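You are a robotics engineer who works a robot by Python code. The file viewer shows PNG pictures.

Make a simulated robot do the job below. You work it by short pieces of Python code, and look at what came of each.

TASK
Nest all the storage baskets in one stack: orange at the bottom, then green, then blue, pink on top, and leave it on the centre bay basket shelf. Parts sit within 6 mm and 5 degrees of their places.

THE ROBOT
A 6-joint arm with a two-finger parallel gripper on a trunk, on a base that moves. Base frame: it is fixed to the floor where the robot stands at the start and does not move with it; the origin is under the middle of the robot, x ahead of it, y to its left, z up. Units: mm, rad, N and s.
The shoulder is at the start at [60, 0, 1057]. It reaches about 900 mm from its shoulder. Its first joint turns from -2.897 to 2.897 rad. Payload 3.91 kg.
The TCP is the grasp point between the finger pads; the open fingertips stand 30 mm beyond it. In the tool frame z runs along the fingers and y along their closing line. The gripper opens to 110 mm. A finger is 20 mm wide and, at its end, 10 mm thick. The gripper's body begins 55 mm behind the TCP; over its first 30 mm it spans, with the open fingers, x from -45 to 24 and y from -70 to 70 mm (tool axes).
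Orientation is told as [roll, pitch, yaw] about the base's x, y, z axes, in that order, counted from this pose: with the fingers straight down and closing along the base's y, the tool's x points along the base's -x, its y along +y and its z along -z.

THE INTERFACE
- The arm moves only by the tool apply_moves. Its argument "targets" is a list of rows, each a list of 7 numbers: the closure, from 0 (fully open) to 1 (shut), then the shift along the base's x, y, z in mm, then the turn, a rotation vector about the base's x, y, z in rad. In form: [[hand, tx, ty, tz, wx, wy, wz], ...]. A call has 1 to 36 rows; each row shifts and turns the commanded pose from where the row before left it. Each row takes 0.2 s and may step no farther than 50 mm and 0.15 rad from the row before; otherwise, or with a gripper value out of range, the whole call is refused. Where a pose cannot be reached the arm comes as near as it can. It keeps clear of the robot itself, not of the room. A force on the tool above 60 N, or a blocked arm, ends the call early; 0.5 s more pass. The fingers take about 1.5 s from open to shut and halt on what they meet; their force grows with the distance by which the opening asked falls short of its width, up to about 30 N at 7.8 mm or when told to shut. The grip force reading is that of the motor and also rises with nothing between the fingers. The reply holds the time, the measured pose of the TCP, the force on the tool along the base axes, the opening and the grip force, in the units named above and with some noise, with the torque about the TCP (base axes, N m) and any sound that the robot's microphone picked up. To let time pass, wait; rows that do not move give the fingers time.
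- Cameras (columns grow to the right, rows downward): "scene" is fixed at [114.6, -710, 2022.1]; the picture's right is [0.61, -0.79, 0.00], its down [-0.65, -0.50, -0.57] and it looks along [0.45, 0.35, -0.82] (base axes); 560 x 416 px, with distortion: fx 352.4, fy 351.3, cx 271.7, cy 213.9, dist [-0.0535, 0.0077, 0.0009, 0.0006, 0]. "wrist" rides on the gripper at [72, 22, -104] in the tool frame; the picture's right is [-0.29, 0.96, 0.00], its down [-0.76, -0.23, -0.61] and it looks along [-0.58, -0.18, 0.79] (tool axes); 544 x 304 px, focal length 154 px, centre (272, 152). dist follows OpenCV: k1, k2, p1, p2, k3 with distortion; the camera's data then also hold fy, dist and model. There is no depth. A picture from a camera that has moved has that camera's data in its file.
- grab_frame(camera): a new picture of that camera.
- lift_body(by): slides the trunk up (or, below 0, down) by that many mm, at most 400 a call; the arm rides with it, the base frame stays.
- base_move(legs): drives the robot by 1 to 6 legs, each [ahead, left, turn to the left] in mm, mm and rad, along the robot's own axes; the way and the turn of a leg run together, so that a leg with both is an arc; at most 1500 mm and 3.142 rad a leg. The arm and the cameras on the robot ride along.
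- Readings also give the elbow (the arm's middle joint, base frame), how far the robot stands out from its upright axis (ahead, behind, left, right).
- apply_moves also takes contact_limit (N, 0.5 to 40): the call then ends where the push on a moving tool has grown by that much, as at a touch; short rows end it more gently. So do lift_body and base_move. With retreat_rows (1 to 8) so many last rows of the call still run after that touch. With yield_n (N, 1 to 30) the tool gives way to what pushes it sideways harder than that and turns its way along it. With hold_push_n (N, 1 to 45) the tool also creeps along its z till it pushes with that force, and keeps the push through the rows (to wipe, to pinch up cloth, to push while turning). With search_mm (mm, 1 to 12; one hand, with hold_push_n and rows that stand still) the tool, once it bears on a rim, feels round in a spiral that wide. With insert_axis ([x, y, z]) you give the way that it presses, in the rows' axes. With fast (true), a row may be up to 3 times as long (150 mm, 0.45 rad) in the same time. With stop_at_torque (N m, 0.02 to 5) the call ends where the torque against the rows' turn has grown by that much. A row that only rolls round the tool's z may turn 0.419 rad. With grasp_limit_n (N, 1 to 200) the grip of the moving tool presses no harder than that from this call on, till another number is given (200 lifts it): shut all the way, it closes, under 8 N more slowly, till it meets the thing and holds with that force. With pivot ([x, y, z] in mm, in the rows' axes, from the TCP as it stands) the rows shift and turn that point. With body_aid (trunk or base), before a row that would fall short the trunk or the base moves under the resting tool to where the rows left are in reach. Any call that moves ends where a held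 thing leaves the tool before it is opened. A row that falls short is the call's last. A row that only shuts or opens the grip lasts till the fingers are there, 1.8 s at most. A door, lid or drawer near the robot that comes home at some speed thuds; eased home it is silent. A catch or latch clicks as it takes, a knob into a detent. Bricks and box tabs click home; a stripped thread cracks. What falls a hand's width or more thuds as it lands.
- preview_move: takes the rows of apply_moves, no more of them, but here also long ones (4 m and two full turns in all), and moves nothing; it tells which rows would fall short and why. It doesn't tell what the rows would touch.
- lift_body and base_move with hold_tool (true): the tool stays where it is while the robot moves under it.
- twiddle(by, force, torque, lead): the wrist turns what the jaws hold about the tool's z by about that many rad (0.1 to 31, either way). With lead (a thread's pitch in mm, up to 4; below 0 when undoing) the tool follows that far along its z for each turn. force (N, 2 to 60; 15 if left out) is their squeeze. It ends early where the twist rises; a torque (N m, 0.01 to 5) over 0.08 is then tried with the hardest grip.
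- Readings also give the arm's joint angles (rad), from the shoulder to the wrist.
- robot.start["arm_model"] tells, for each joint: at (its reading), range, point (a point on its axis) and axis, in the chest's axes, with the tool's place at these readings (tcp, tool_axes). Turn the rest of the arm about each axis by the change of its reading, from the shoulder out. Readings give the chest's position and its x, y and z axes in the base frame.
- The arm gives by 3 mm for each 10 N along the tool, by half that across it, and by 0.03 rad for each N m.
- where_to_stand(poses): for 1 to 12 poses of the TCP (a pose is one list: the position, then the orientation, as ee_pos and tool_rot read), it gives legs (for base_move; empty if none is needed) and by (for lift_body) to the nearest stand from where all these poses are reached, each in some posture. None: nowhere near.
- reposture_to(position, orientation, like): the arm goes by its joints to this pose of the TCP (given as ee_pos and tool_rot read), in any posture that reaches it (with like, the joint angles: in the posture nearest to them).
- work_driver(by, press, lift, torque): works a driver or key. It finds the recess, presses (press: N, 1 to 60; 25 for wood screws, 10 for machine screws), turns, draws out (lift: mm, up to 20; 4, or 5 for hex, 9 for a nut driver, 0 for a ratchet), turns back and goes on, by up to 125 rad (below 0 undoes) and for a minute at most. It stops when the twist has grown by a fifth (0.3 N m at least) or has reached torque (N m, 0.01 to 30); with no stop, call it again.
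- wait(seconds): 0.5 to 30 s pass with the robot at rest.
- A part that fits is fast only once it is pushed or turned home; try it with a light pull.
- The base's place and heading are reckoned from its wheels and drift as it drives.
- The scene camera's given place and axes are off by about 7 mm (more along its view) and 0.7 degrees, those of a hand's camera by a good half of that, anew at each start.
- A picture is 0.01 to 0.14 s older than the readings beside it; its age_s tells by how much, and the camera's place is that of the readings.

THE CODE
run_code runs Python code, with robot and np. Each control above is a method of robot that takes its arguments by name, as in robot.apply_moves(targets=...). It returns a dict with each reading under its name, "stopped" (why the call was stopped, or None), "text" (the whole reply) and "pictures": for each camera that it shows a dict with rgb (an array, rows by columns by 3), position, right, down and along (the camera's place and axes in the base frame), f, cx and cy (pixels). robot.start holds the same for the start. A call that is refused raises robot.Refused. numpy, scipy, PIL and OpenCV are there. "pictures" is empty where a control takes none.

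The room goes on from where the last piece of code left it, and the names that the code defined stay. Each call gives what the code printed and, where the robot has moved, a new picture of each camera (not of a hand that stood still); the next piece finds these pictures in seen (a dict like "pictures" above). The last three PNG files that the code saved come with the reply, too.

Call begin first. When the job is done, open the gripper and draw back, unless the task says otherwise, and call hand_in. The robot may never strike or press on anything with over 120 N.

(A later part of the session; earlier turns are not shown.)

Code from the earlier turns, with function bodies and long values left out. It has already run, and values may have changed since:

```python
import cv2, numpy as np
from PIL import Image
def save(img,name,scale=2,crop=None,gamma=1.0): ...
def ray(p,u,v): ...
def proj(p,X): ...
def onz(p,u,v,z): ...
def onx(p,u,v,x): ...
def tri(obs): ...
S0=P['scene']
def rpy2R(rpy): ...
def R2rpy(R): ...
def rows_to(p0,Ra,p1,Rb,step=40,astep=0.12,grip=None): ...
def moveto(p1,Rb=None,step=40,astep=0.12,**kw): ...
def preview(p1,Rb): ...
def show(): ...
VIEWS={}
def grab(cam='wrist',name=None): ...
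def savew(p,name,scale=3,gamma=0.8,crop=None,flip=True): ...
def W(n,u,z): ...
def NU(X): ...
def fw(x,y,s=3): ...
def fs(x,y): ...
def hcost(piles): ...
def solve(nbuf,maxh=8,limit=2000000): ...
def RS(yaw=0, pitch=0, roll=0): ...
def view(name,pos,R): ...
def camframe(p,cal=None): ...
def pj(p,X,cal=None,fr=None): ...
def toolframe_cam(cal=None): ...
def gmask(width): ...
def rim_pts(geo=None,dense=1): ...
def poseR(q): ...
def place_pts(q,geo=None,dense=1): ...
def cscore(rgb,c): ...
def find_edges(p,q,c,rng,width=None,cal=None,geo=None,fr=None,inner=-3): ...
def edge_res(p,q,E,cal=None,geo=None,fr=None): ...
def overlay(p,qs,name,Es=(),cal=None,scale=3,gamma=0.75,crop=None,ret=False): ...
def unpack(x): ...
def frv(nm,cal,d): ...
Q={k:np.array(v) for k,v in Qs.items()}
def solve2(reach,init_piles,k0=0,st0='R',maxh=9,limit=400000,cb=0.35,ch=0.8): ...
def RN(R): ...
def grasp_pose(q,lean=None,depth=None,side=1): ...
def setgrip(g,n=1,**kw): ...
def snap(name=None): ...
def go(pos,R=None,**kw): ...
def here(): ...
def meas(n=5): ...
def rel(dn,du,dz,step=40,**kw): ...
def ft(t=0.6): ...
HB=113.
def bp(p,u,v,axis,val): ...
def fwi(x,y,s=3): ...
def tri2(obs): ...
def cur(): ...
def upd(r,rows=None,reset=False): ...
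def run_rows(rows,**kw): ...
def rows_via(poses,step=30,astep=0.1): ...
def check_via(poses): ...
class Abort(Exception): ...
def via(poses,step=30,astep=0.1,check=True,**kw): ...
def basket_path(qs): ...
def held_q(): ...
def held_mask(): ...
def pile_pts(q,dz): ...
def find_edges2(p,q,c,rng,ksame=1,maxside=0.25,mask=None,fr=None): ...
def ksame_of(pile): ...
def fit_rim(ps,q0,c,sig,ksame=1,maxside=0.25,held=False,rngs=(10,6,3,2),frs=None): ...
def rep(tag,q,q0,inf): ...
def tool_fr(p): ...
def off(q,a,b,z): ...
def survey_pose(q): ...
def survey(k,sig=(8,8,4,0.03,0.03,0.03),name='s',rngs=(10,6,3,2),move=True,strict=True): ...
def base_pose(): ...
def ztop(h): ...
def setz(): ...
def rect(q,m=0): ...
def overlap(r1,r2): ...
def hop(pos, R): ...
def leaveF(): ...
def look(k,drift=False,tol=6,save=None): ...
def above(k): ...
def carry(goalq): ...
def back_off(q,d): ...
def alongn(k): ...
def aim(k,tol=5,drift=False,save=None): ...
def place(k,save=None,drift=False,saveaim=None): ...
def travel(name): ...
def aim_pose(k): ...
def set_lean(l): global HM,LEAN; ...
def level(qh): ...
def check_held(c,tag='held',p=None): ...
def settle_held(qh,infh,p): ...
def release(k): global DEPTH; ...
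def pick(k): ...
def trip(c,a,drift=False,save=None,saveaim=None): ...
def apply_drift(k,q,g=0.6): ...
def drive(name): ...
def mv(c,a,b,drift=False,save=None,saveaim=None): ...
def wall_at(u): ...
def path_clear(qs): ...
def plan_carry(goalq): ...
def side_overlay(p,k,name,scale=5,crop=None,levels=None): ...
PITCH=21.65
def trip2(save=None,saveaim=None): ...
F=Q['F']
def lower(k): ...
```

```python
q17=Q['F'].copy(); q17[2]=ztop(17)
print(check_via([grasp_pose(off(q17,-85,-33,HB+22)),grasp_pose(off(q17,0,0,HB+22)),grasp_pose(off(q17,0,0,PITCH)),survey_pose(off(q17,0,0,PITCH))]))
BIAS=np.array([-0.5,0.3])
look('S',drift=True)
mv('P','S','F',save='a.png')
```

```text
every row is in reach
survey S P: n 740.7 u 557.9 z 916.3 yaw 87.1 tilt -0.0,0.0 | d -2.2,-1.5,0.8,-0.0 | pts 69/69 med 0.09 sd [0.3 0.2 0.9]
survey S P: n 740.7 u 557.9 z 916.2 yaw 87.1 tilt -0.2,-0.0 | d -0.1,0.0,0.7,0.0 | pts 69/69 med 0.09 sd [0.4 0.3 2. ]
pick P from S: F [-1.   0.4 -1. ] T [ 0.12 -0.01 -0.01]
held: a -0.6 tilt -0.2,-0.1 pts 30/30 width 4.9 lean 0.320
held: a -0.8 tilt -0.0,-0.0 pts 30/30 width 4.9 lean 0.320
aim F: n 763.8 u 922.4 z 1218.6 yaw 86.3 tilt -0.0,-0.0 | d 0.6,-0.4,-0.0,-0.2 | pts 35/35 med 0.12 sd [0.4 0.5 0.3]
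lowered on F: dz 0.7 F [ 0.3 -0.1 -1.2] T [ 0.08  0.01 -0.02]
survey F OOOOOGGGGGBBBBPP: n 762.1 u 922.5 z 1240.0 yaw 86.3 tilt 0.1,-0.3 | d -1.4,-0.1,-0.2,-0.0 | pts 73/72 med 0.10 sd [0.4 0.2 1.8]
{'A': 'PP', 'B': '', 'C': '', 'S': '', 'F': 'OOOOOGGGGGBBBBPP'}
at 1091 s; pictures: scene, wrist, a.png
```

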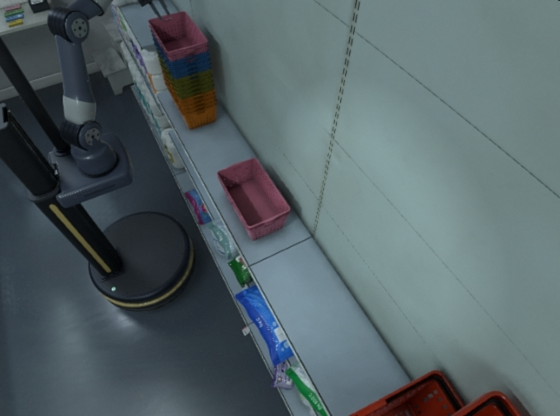

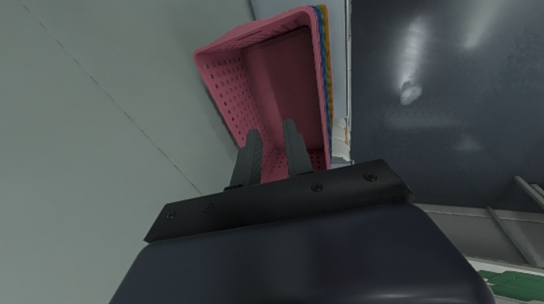

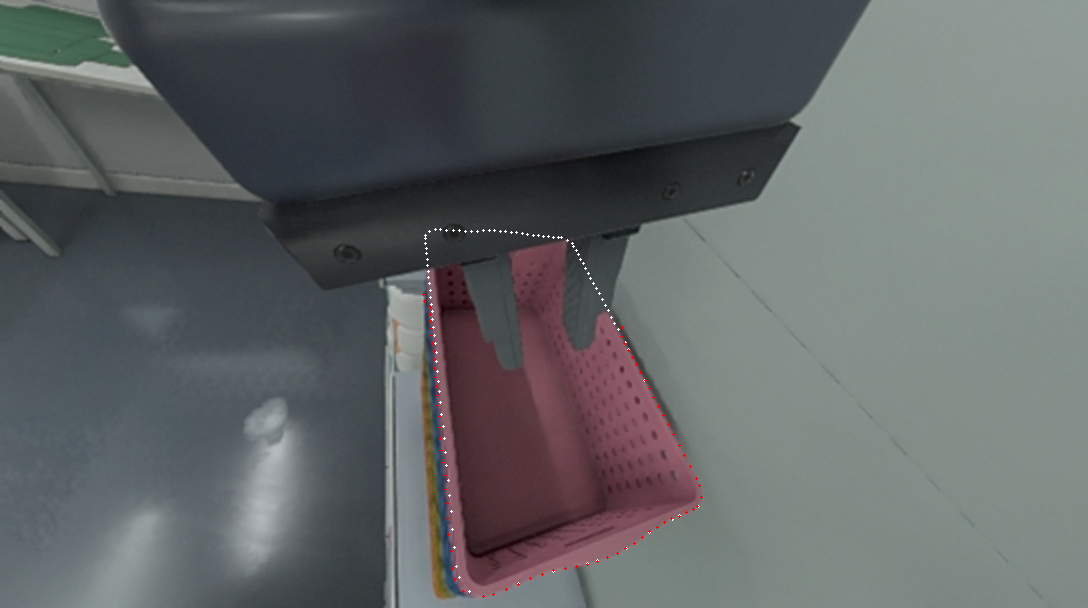

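```python
look('A',drift=True)
mv('P','A','F')
mv('P','A','F',save='a.png')
```

```text
survey A PP: n 717.8 u 188.9 z 936.5 yaw 86.9 tilt 0.0,-0.0 | d 2.4,-2.7,-0.6,0.2 | pts 72/72 med 0.09 sd [0.4 0.2 0.9]
survey A PP: n 717.9 u 188.9 z 936.6 yaw 86.9 tilt 0.1,-0.1 | d 0.1,-0.0,-0.5,-0.0 | pts 72/72 med 0.07 sd [0.4 0.2 1.8]
pick P from A: F [-0.4  0.7 -2.1] T [ 0.12 -0.01  0.  ]
held: a -0.1 tilt 0.4,0.1 pts 30/31 width 5.2 lean 0.320
held: a -0.6 tilt 0.6,-0.0 pts 31/31 width 5.3 lean 0.320
aim F: n 762.4 u 922.1 z 1240.2 yaw 86.1 tilt -0.0,-0.0 | d -0.0,-0.5,-0.0,-0.2 | pts 38/38 med 0.11 sd [0.4 0.5 0.3]
lowered on F: dz 1.2 F [-0.4 -0.8 -1.3] T [ 0.13  0.   -0.01]
survey F OOOOOGGGGGBBBBPPP: n 761.5 u 921.8 z 1261.2 yaw 86.3 tilt 0.0,-0.4 | d -1.0,-0.6,-0.7,0.1 | pts 74/74 med 0.09 sd [0.8 0.2 1.5]
{'A': 'P', 'B': '', 'C': '', 'S': '', 'F': 'OOOOOGGGGGBBBBPPP'}
survey A P: n 718.1 u 190.4 z 916.0 yaw 86.9 tilt -0.1,-0.2 | d 0.3,1.5,0.5,0.0 | pts 69/69 med 0.07 sd [0.4 0.3 2. ]
pick P from A: F [ 1.1  1.5 -0.6] T [ 0.13 -0.02  0.01]
held: a -1.0 tilt -0.8,0.0 pts 30/30 width 4.9 lean 0.320
levelled: a -1.1 tilt 0.0,0.0 pts 30/30 width 4.9 lean 0.307
held: a -1.5 tilt 0.1,-0.0 pts 30/30 width 4.9 lean 0.307
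aim F: n 763.0 u 921.9 z 1261.9 yaw 86.4 tilt -0.0,0.0 | d 1.3,-0.2,0.0,0.1 | pts 42/42 med 0.28 sd [0.4 0.5 0.3]
lowered on F: dz 1.2 F [ 0.9 -1.1 -1.5] T [0.08 0.01 0.01]
survey F OOOOOGGGGGBBBBPPPP: n 761.5 u 922.3 z 1282.6 yaw 86.4 tilt 0.0,-0.5 | d -0.7,0.3,-1.0,0.0 | pts 78/77 med 0.10 sd [1.1 0.2 1.2]
{'A': '', 'B': '', 'C': '', 'S': '', 'F': 'OOOOOGGGGGBBBBPPPP'}
at 1163 s; pictures: scene, wrist, a.png
```

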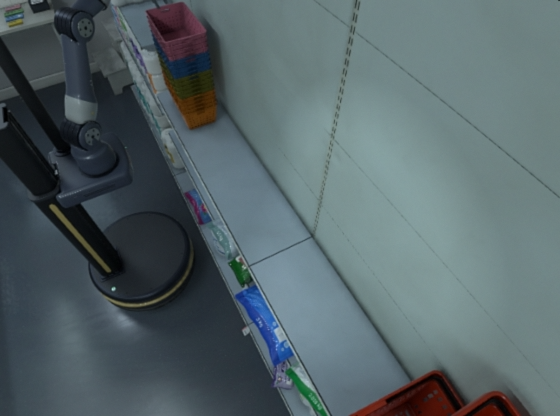

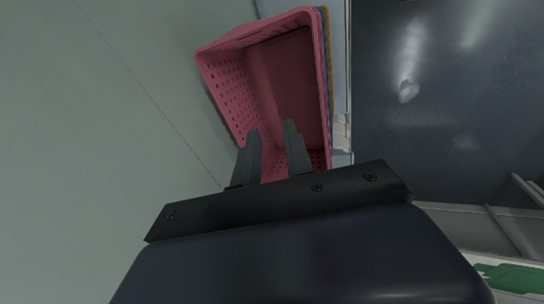

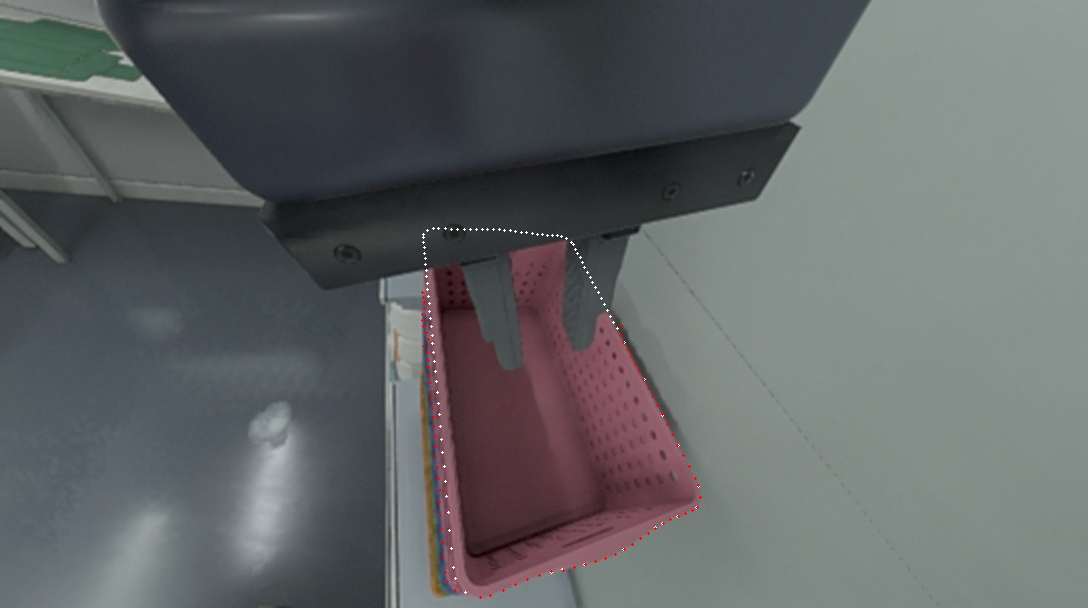

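```python
F=Q['F'].copy(); leaveF()
via([(np.array([F[0]-70,F[1]-370,1290.]),RS(F[3],-0.95))])
upd(robot.wait(seconds=0.5)); p=snap('e1'); side_overlay(p,'F','a.png',scale=6); show()
via([(np.array([F[0]-70,F[1]-370,1090.]),RS(F[3],-0.95))])
upd(robot.wait(seconds=0.5)); p=snap('e2'); side_overlay(p,'F','b.png',scale=6,levels=range(1,13)); show()
```

```text
{'time': 1168.5, 'ee_pos': [861.2, 203.0, 1289.3], 'tool_rot': [-0.001, -0.945, 1.057], 'force': [-0.3, 0.3, -0.6], 'torque': [0.01, 0.02, 0.05], 'width': 23.8, 'gripper_force': 0.1, 'joint angles': [0.415, 0.546, 0.0, 1.101, 0.885, 1.845, -1.88], 'robot x, y, heading': [423.6, 481.5, -0.5], 'trunk travel left (down, up)': [-580.0, 10.0]}
{'time': 1170.9, 'ee_pos': [861.2, 203.3, 1090.7], 'tool_rot': [0.001, -0.946, 1.057], 'force': [0.0, 0.4, -0.4], 'torque': [0.0, 0.02, -0.03], 'width': 23.8, 'gripper_force': 0.1, 'joint angles': [0.415, 0.775, 0.0, 1.379, 0.843, 1.518, -2.267], 'robot x, y, heading': [423.6, 481.5, -0.5], 'trunk travel left (down, up)': [-580.0, 10.0]}
at 1171 s; pictures: scene, wrist, a.png, b.png
```

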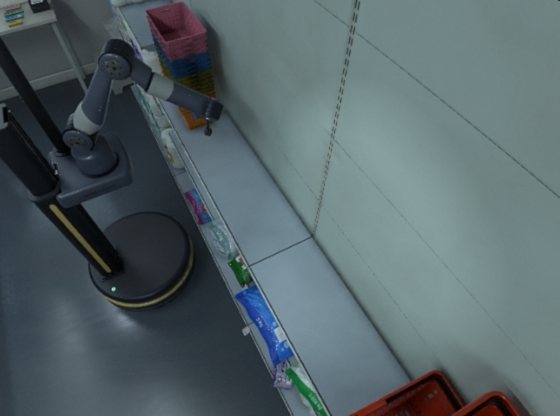

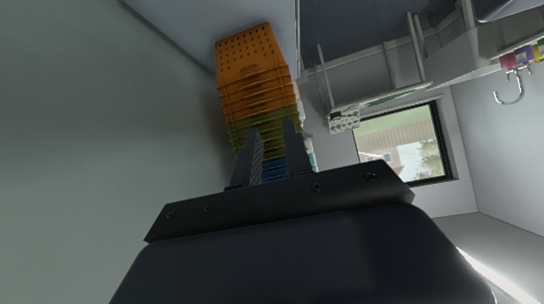

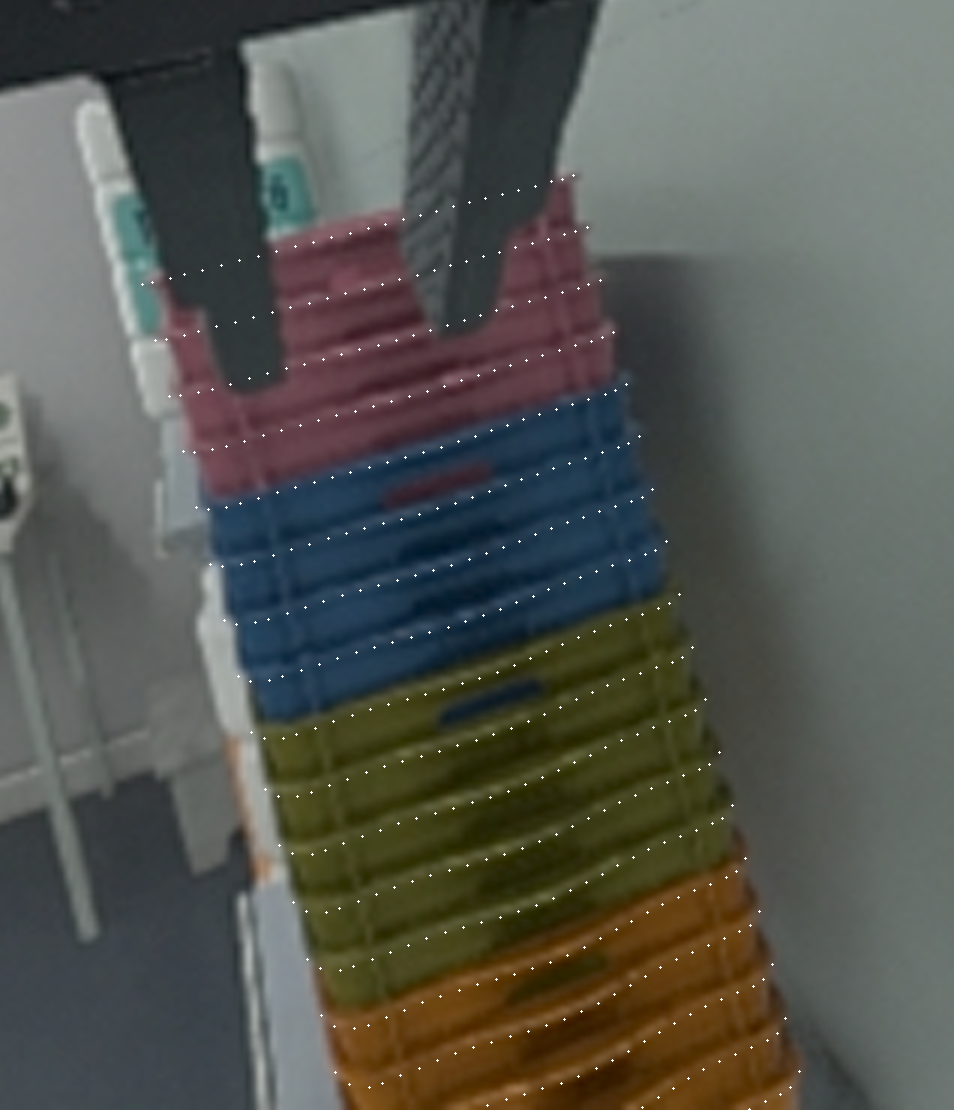

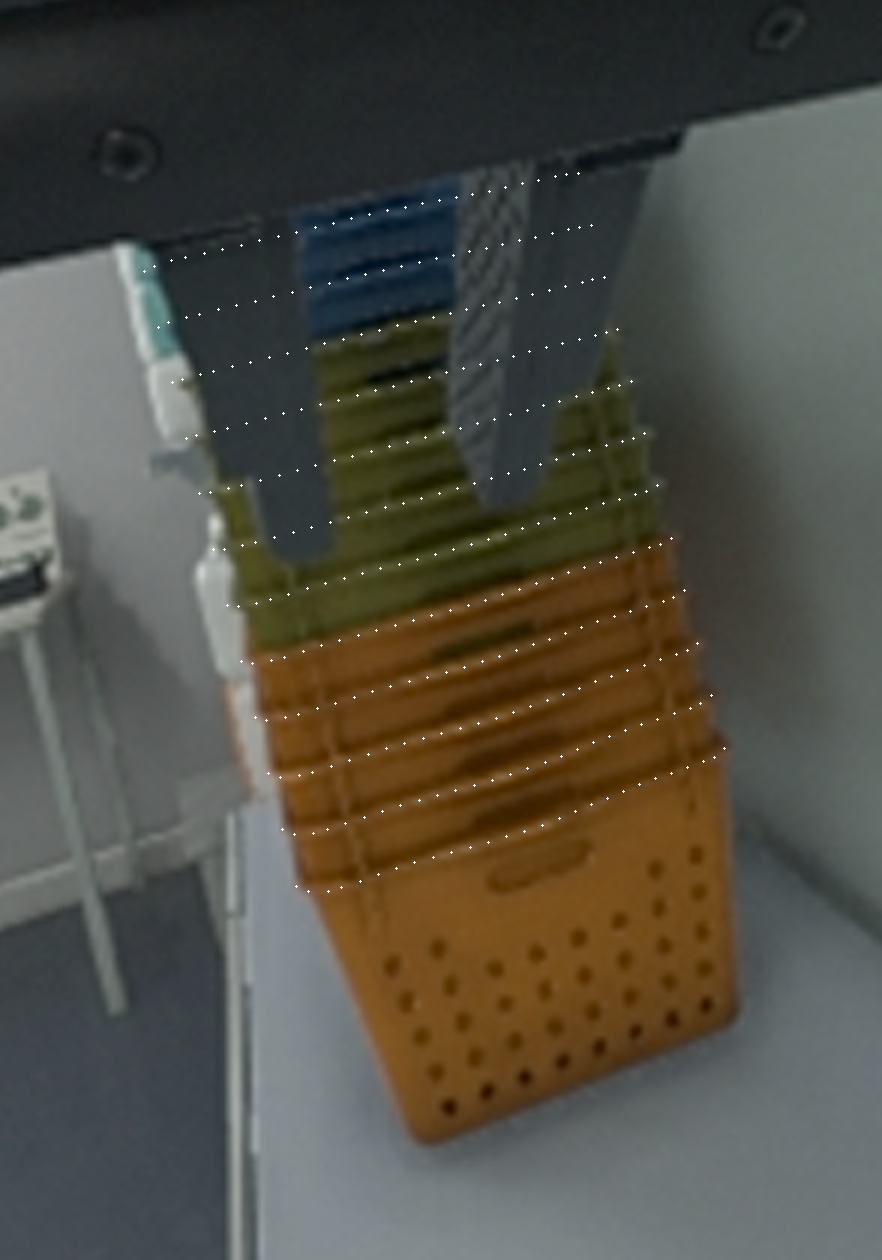

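```python
for pt in ((255,870),(395,435)): print(bp(VIEWS['c5'],*fwi(*pt),2,0))
via([(np.array([560,F[1]-300,1200.]),RS(0.8,-0.8))],step=20,astep=0.05)
setgrip(0.0); show()
o=[(np.array([500,F[1]-130,1240.]),RS(0.5,-0.95))]; t=check_via(o); print(t)
if 'every row' in t:
    via(o,step=15,astep=0.04); upd(robot.wait(seconds=0.5)); p=snap('e3'); side_overlay(p,'F','a.png',scale=5); show()
```

```text
[-1075.373   477.583     0.   ]
[-1087.345  2036.631     0.   ]
{'time': 1176.2, 'ee_pos': [772.7, 324.7, 1200.4], 'tool_rot': [-0.001, -0.797, 0.36], 'force': [0.0, -0.1, 0.5], 'torque': [-0.01, -0.01, 0.02], 'width': 110.2, 'gripper_force': 0.1, 'joint angles': [0.347, -0.077, 0.0, 2.046, 0.888, 1.04, -1.628], 'robot x, y, heading': [423.6, 481.5, -0.5], 'trunk travel left (down, up)': [-580.0, 10.0]}
every row is in reach
{'time': 1179.7, 'ee_pos': [791.6, 503.3, 1239.3], 'tool_rot': [0.001, -0.95, 0.063], 'force': [0.9, -0.9, 0.4], 'torque': [-0.01, 0.01, 0.0], 'width': 110.2, 'gripper_force': 0.1, 'joint angles': [-0.766, -0.396, 0.0, 2.196, -0.4, 0.431, 0.483], 'robot x, y, heading': [423.6, 481.5, -0.5], 'trunk travel left (down, up)': [-580.0, 10.0]}
at 1180 s; pictures: scene, wrist, a.png
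```

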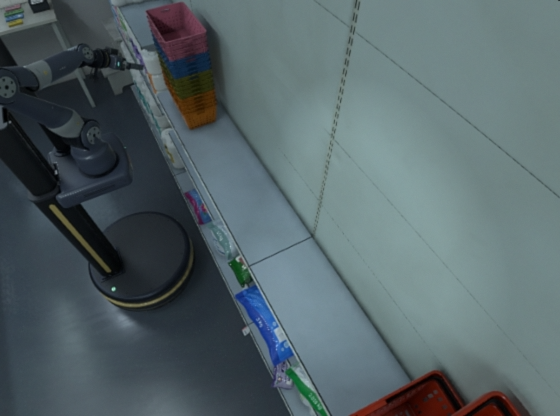

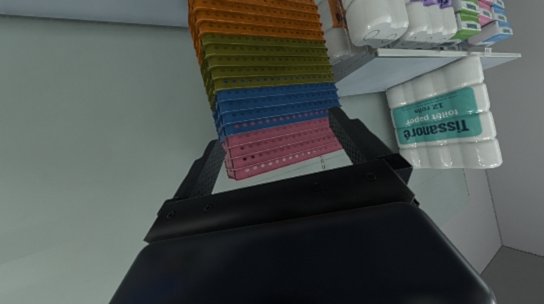

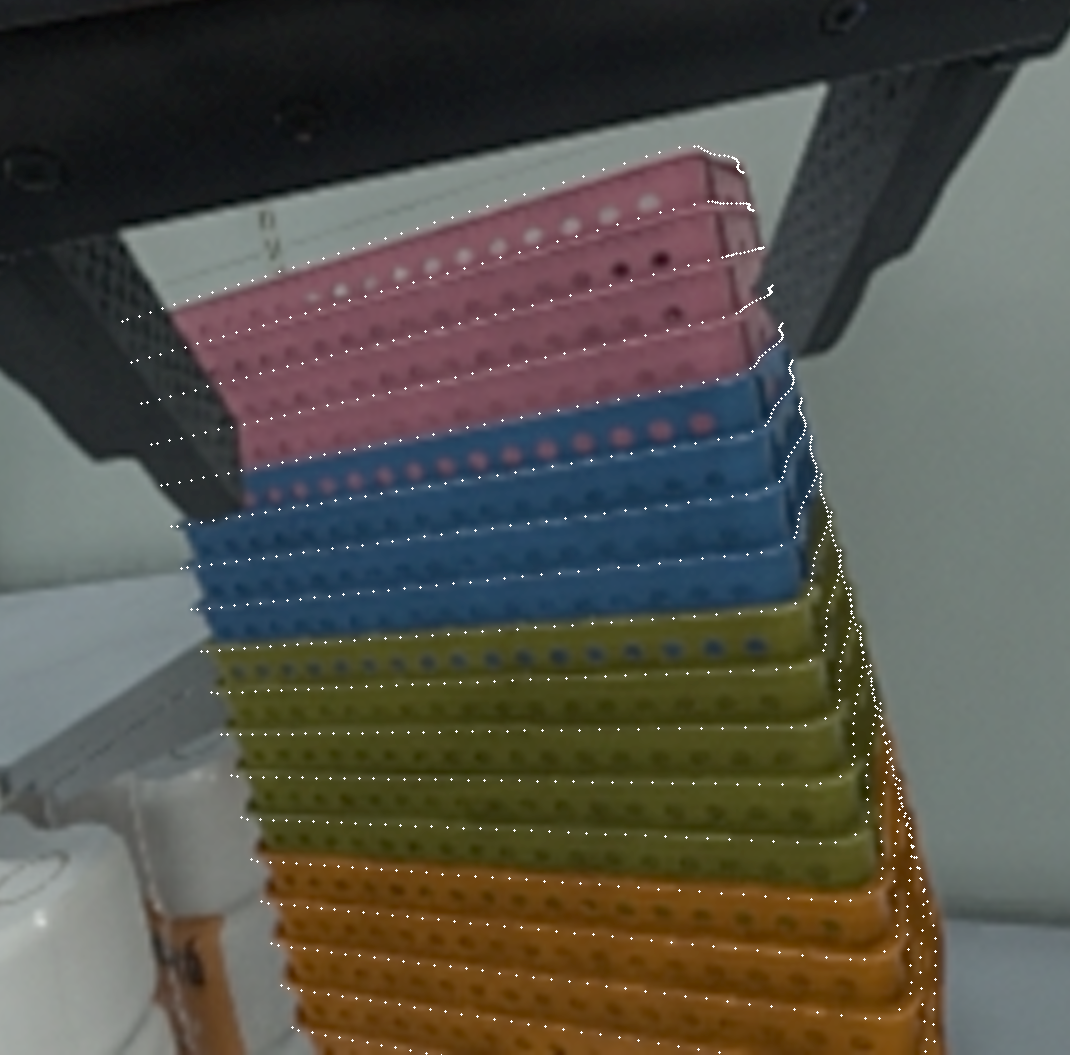

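```python
r=upd(robot.base_move(legs=[[-450.,0.,0.]]),reset=True); b=base_pose(); print(b)
via([(np.array([b[0]+450,b[1]+120,1150.]),RS(0.4,-0.7))],step=20,astep=0.05)
upd(robot.wait(seconds=0.5)); savew(snap('r1'),'a.png')
via([(np.array([b[0]+480,b[1]-150,1150.]),RS(-0.55,-0.7))],step=20,astep=0.05)
upd(robot.wait(seconds=0.5)); savew(snap('r2'),'b.png'); show()
s=robot.grab_frame(camera='scene')['pictures']['scene']
Image.fromarray(cv2.resize(np.hstack([S0['rgb'],s['rgb']]),None,fx=1.6,fy=1.6,interpolation=cv2.INTER_CUBIC)).save('c.png')
```

```text
[-276.323  639.556    0.      -0.067]
{'time': 1189.9, 'ee_pos': [393.9, 353.3, 1151.8], 'tool_rot': [0.0, -0.695, -0.991], 'force': [0.5, -0.8, 0.7], 'torque': [0.0, 0.03, 0.01], 'width': 110.2, 'gripper_force': 0.1, 'joint angles': [0.187, 0.199, 0.0, 1.894, -0.476, 0.417, 0.668], 'robot x, y, heading': [23.6, 696.3, -0.509], 'trunk travel left (down, up)': [-580.0, 10.0]}
at 1190 s; pictures: scene, wrist, a.png, b.png, c.png
```

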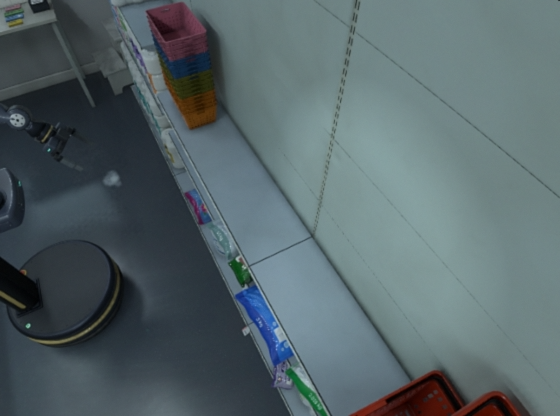

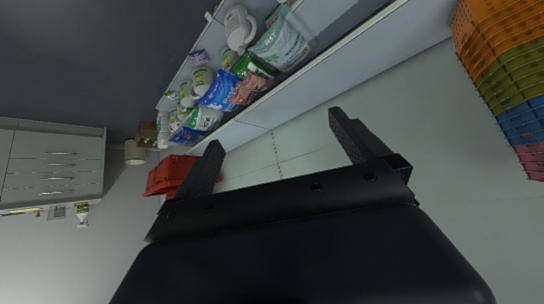

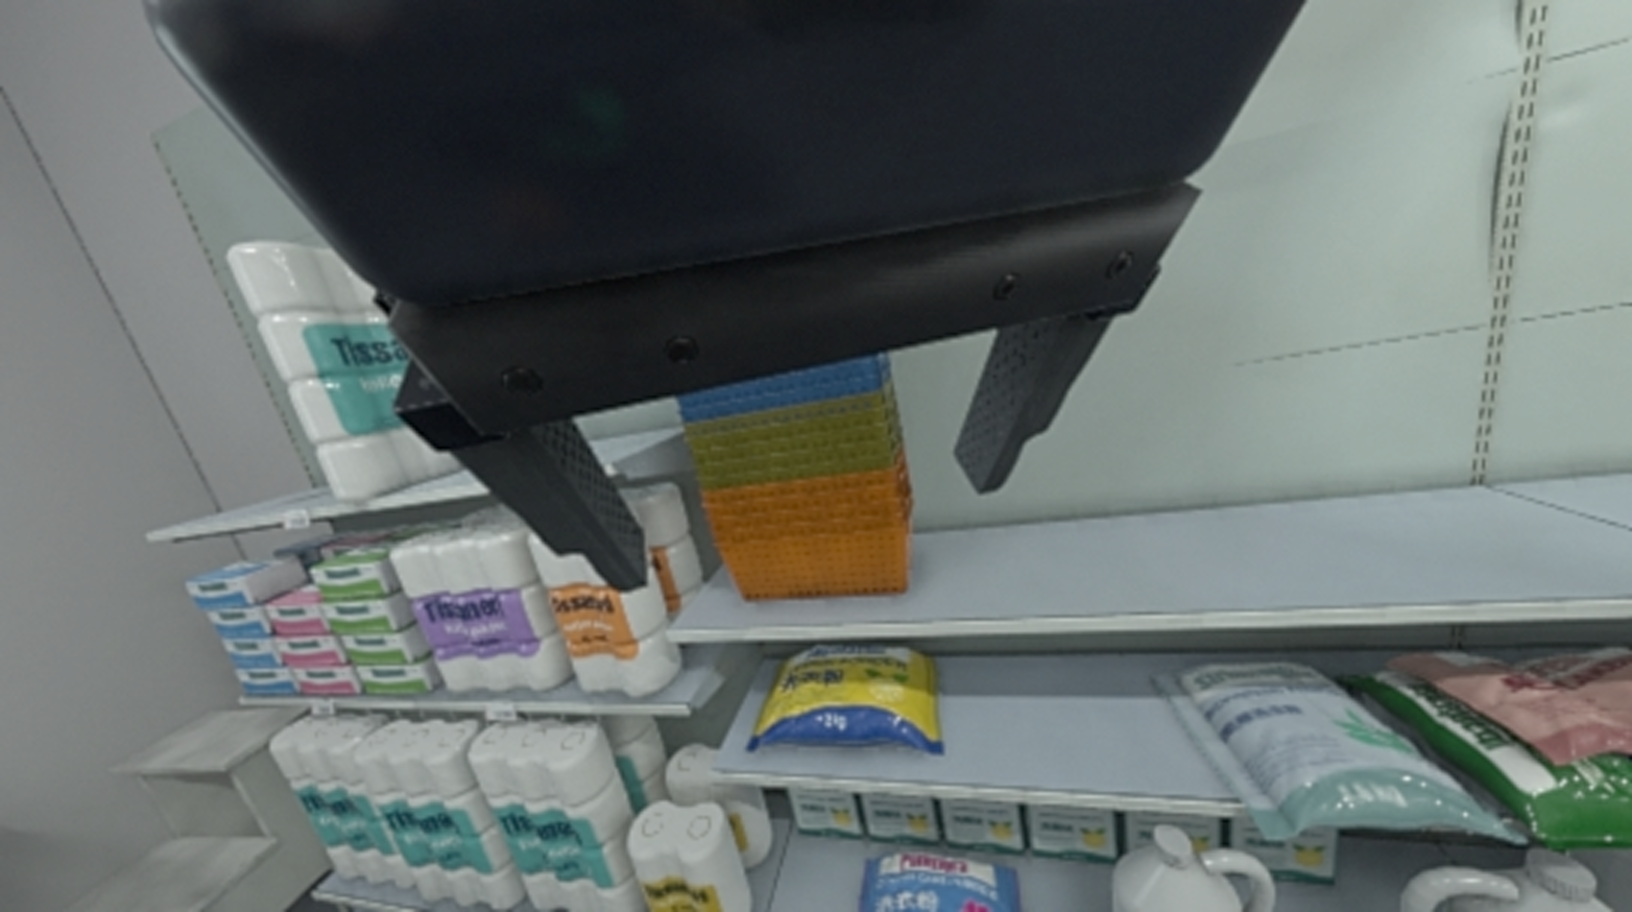

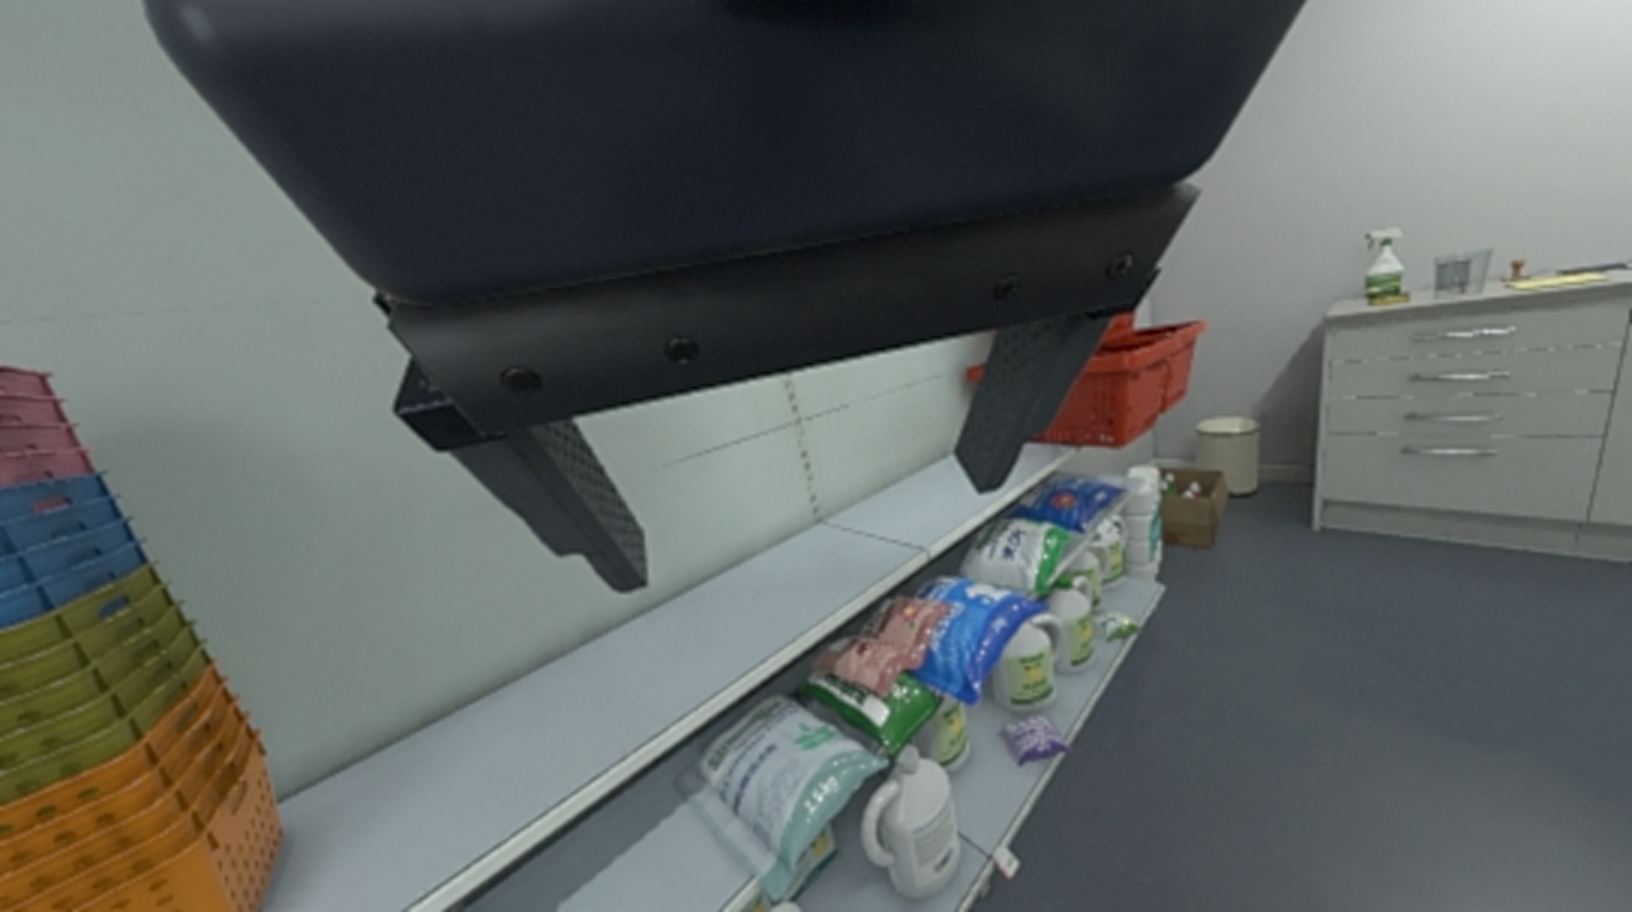

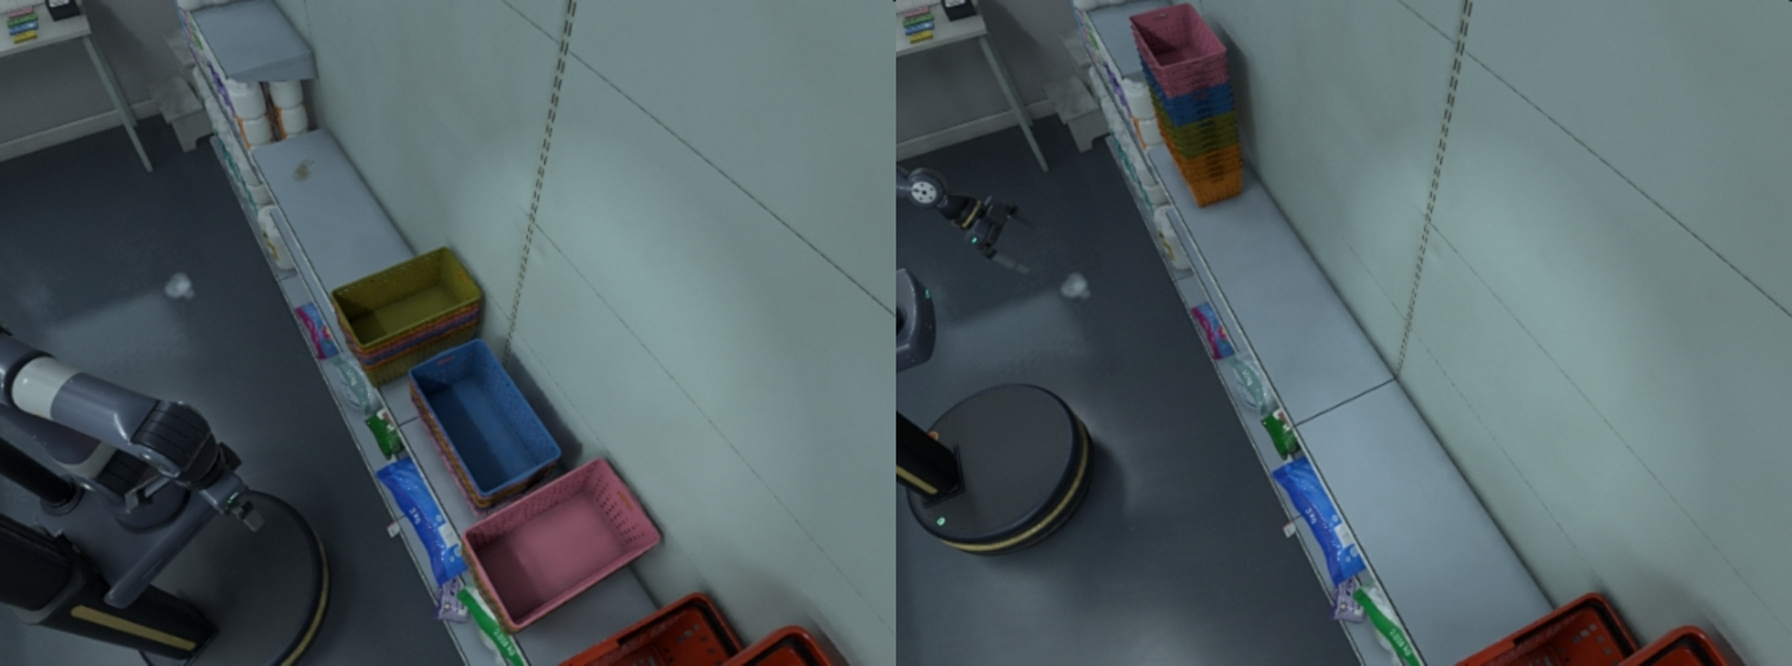

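Request:
hand_in()

```text
Handed in.
```

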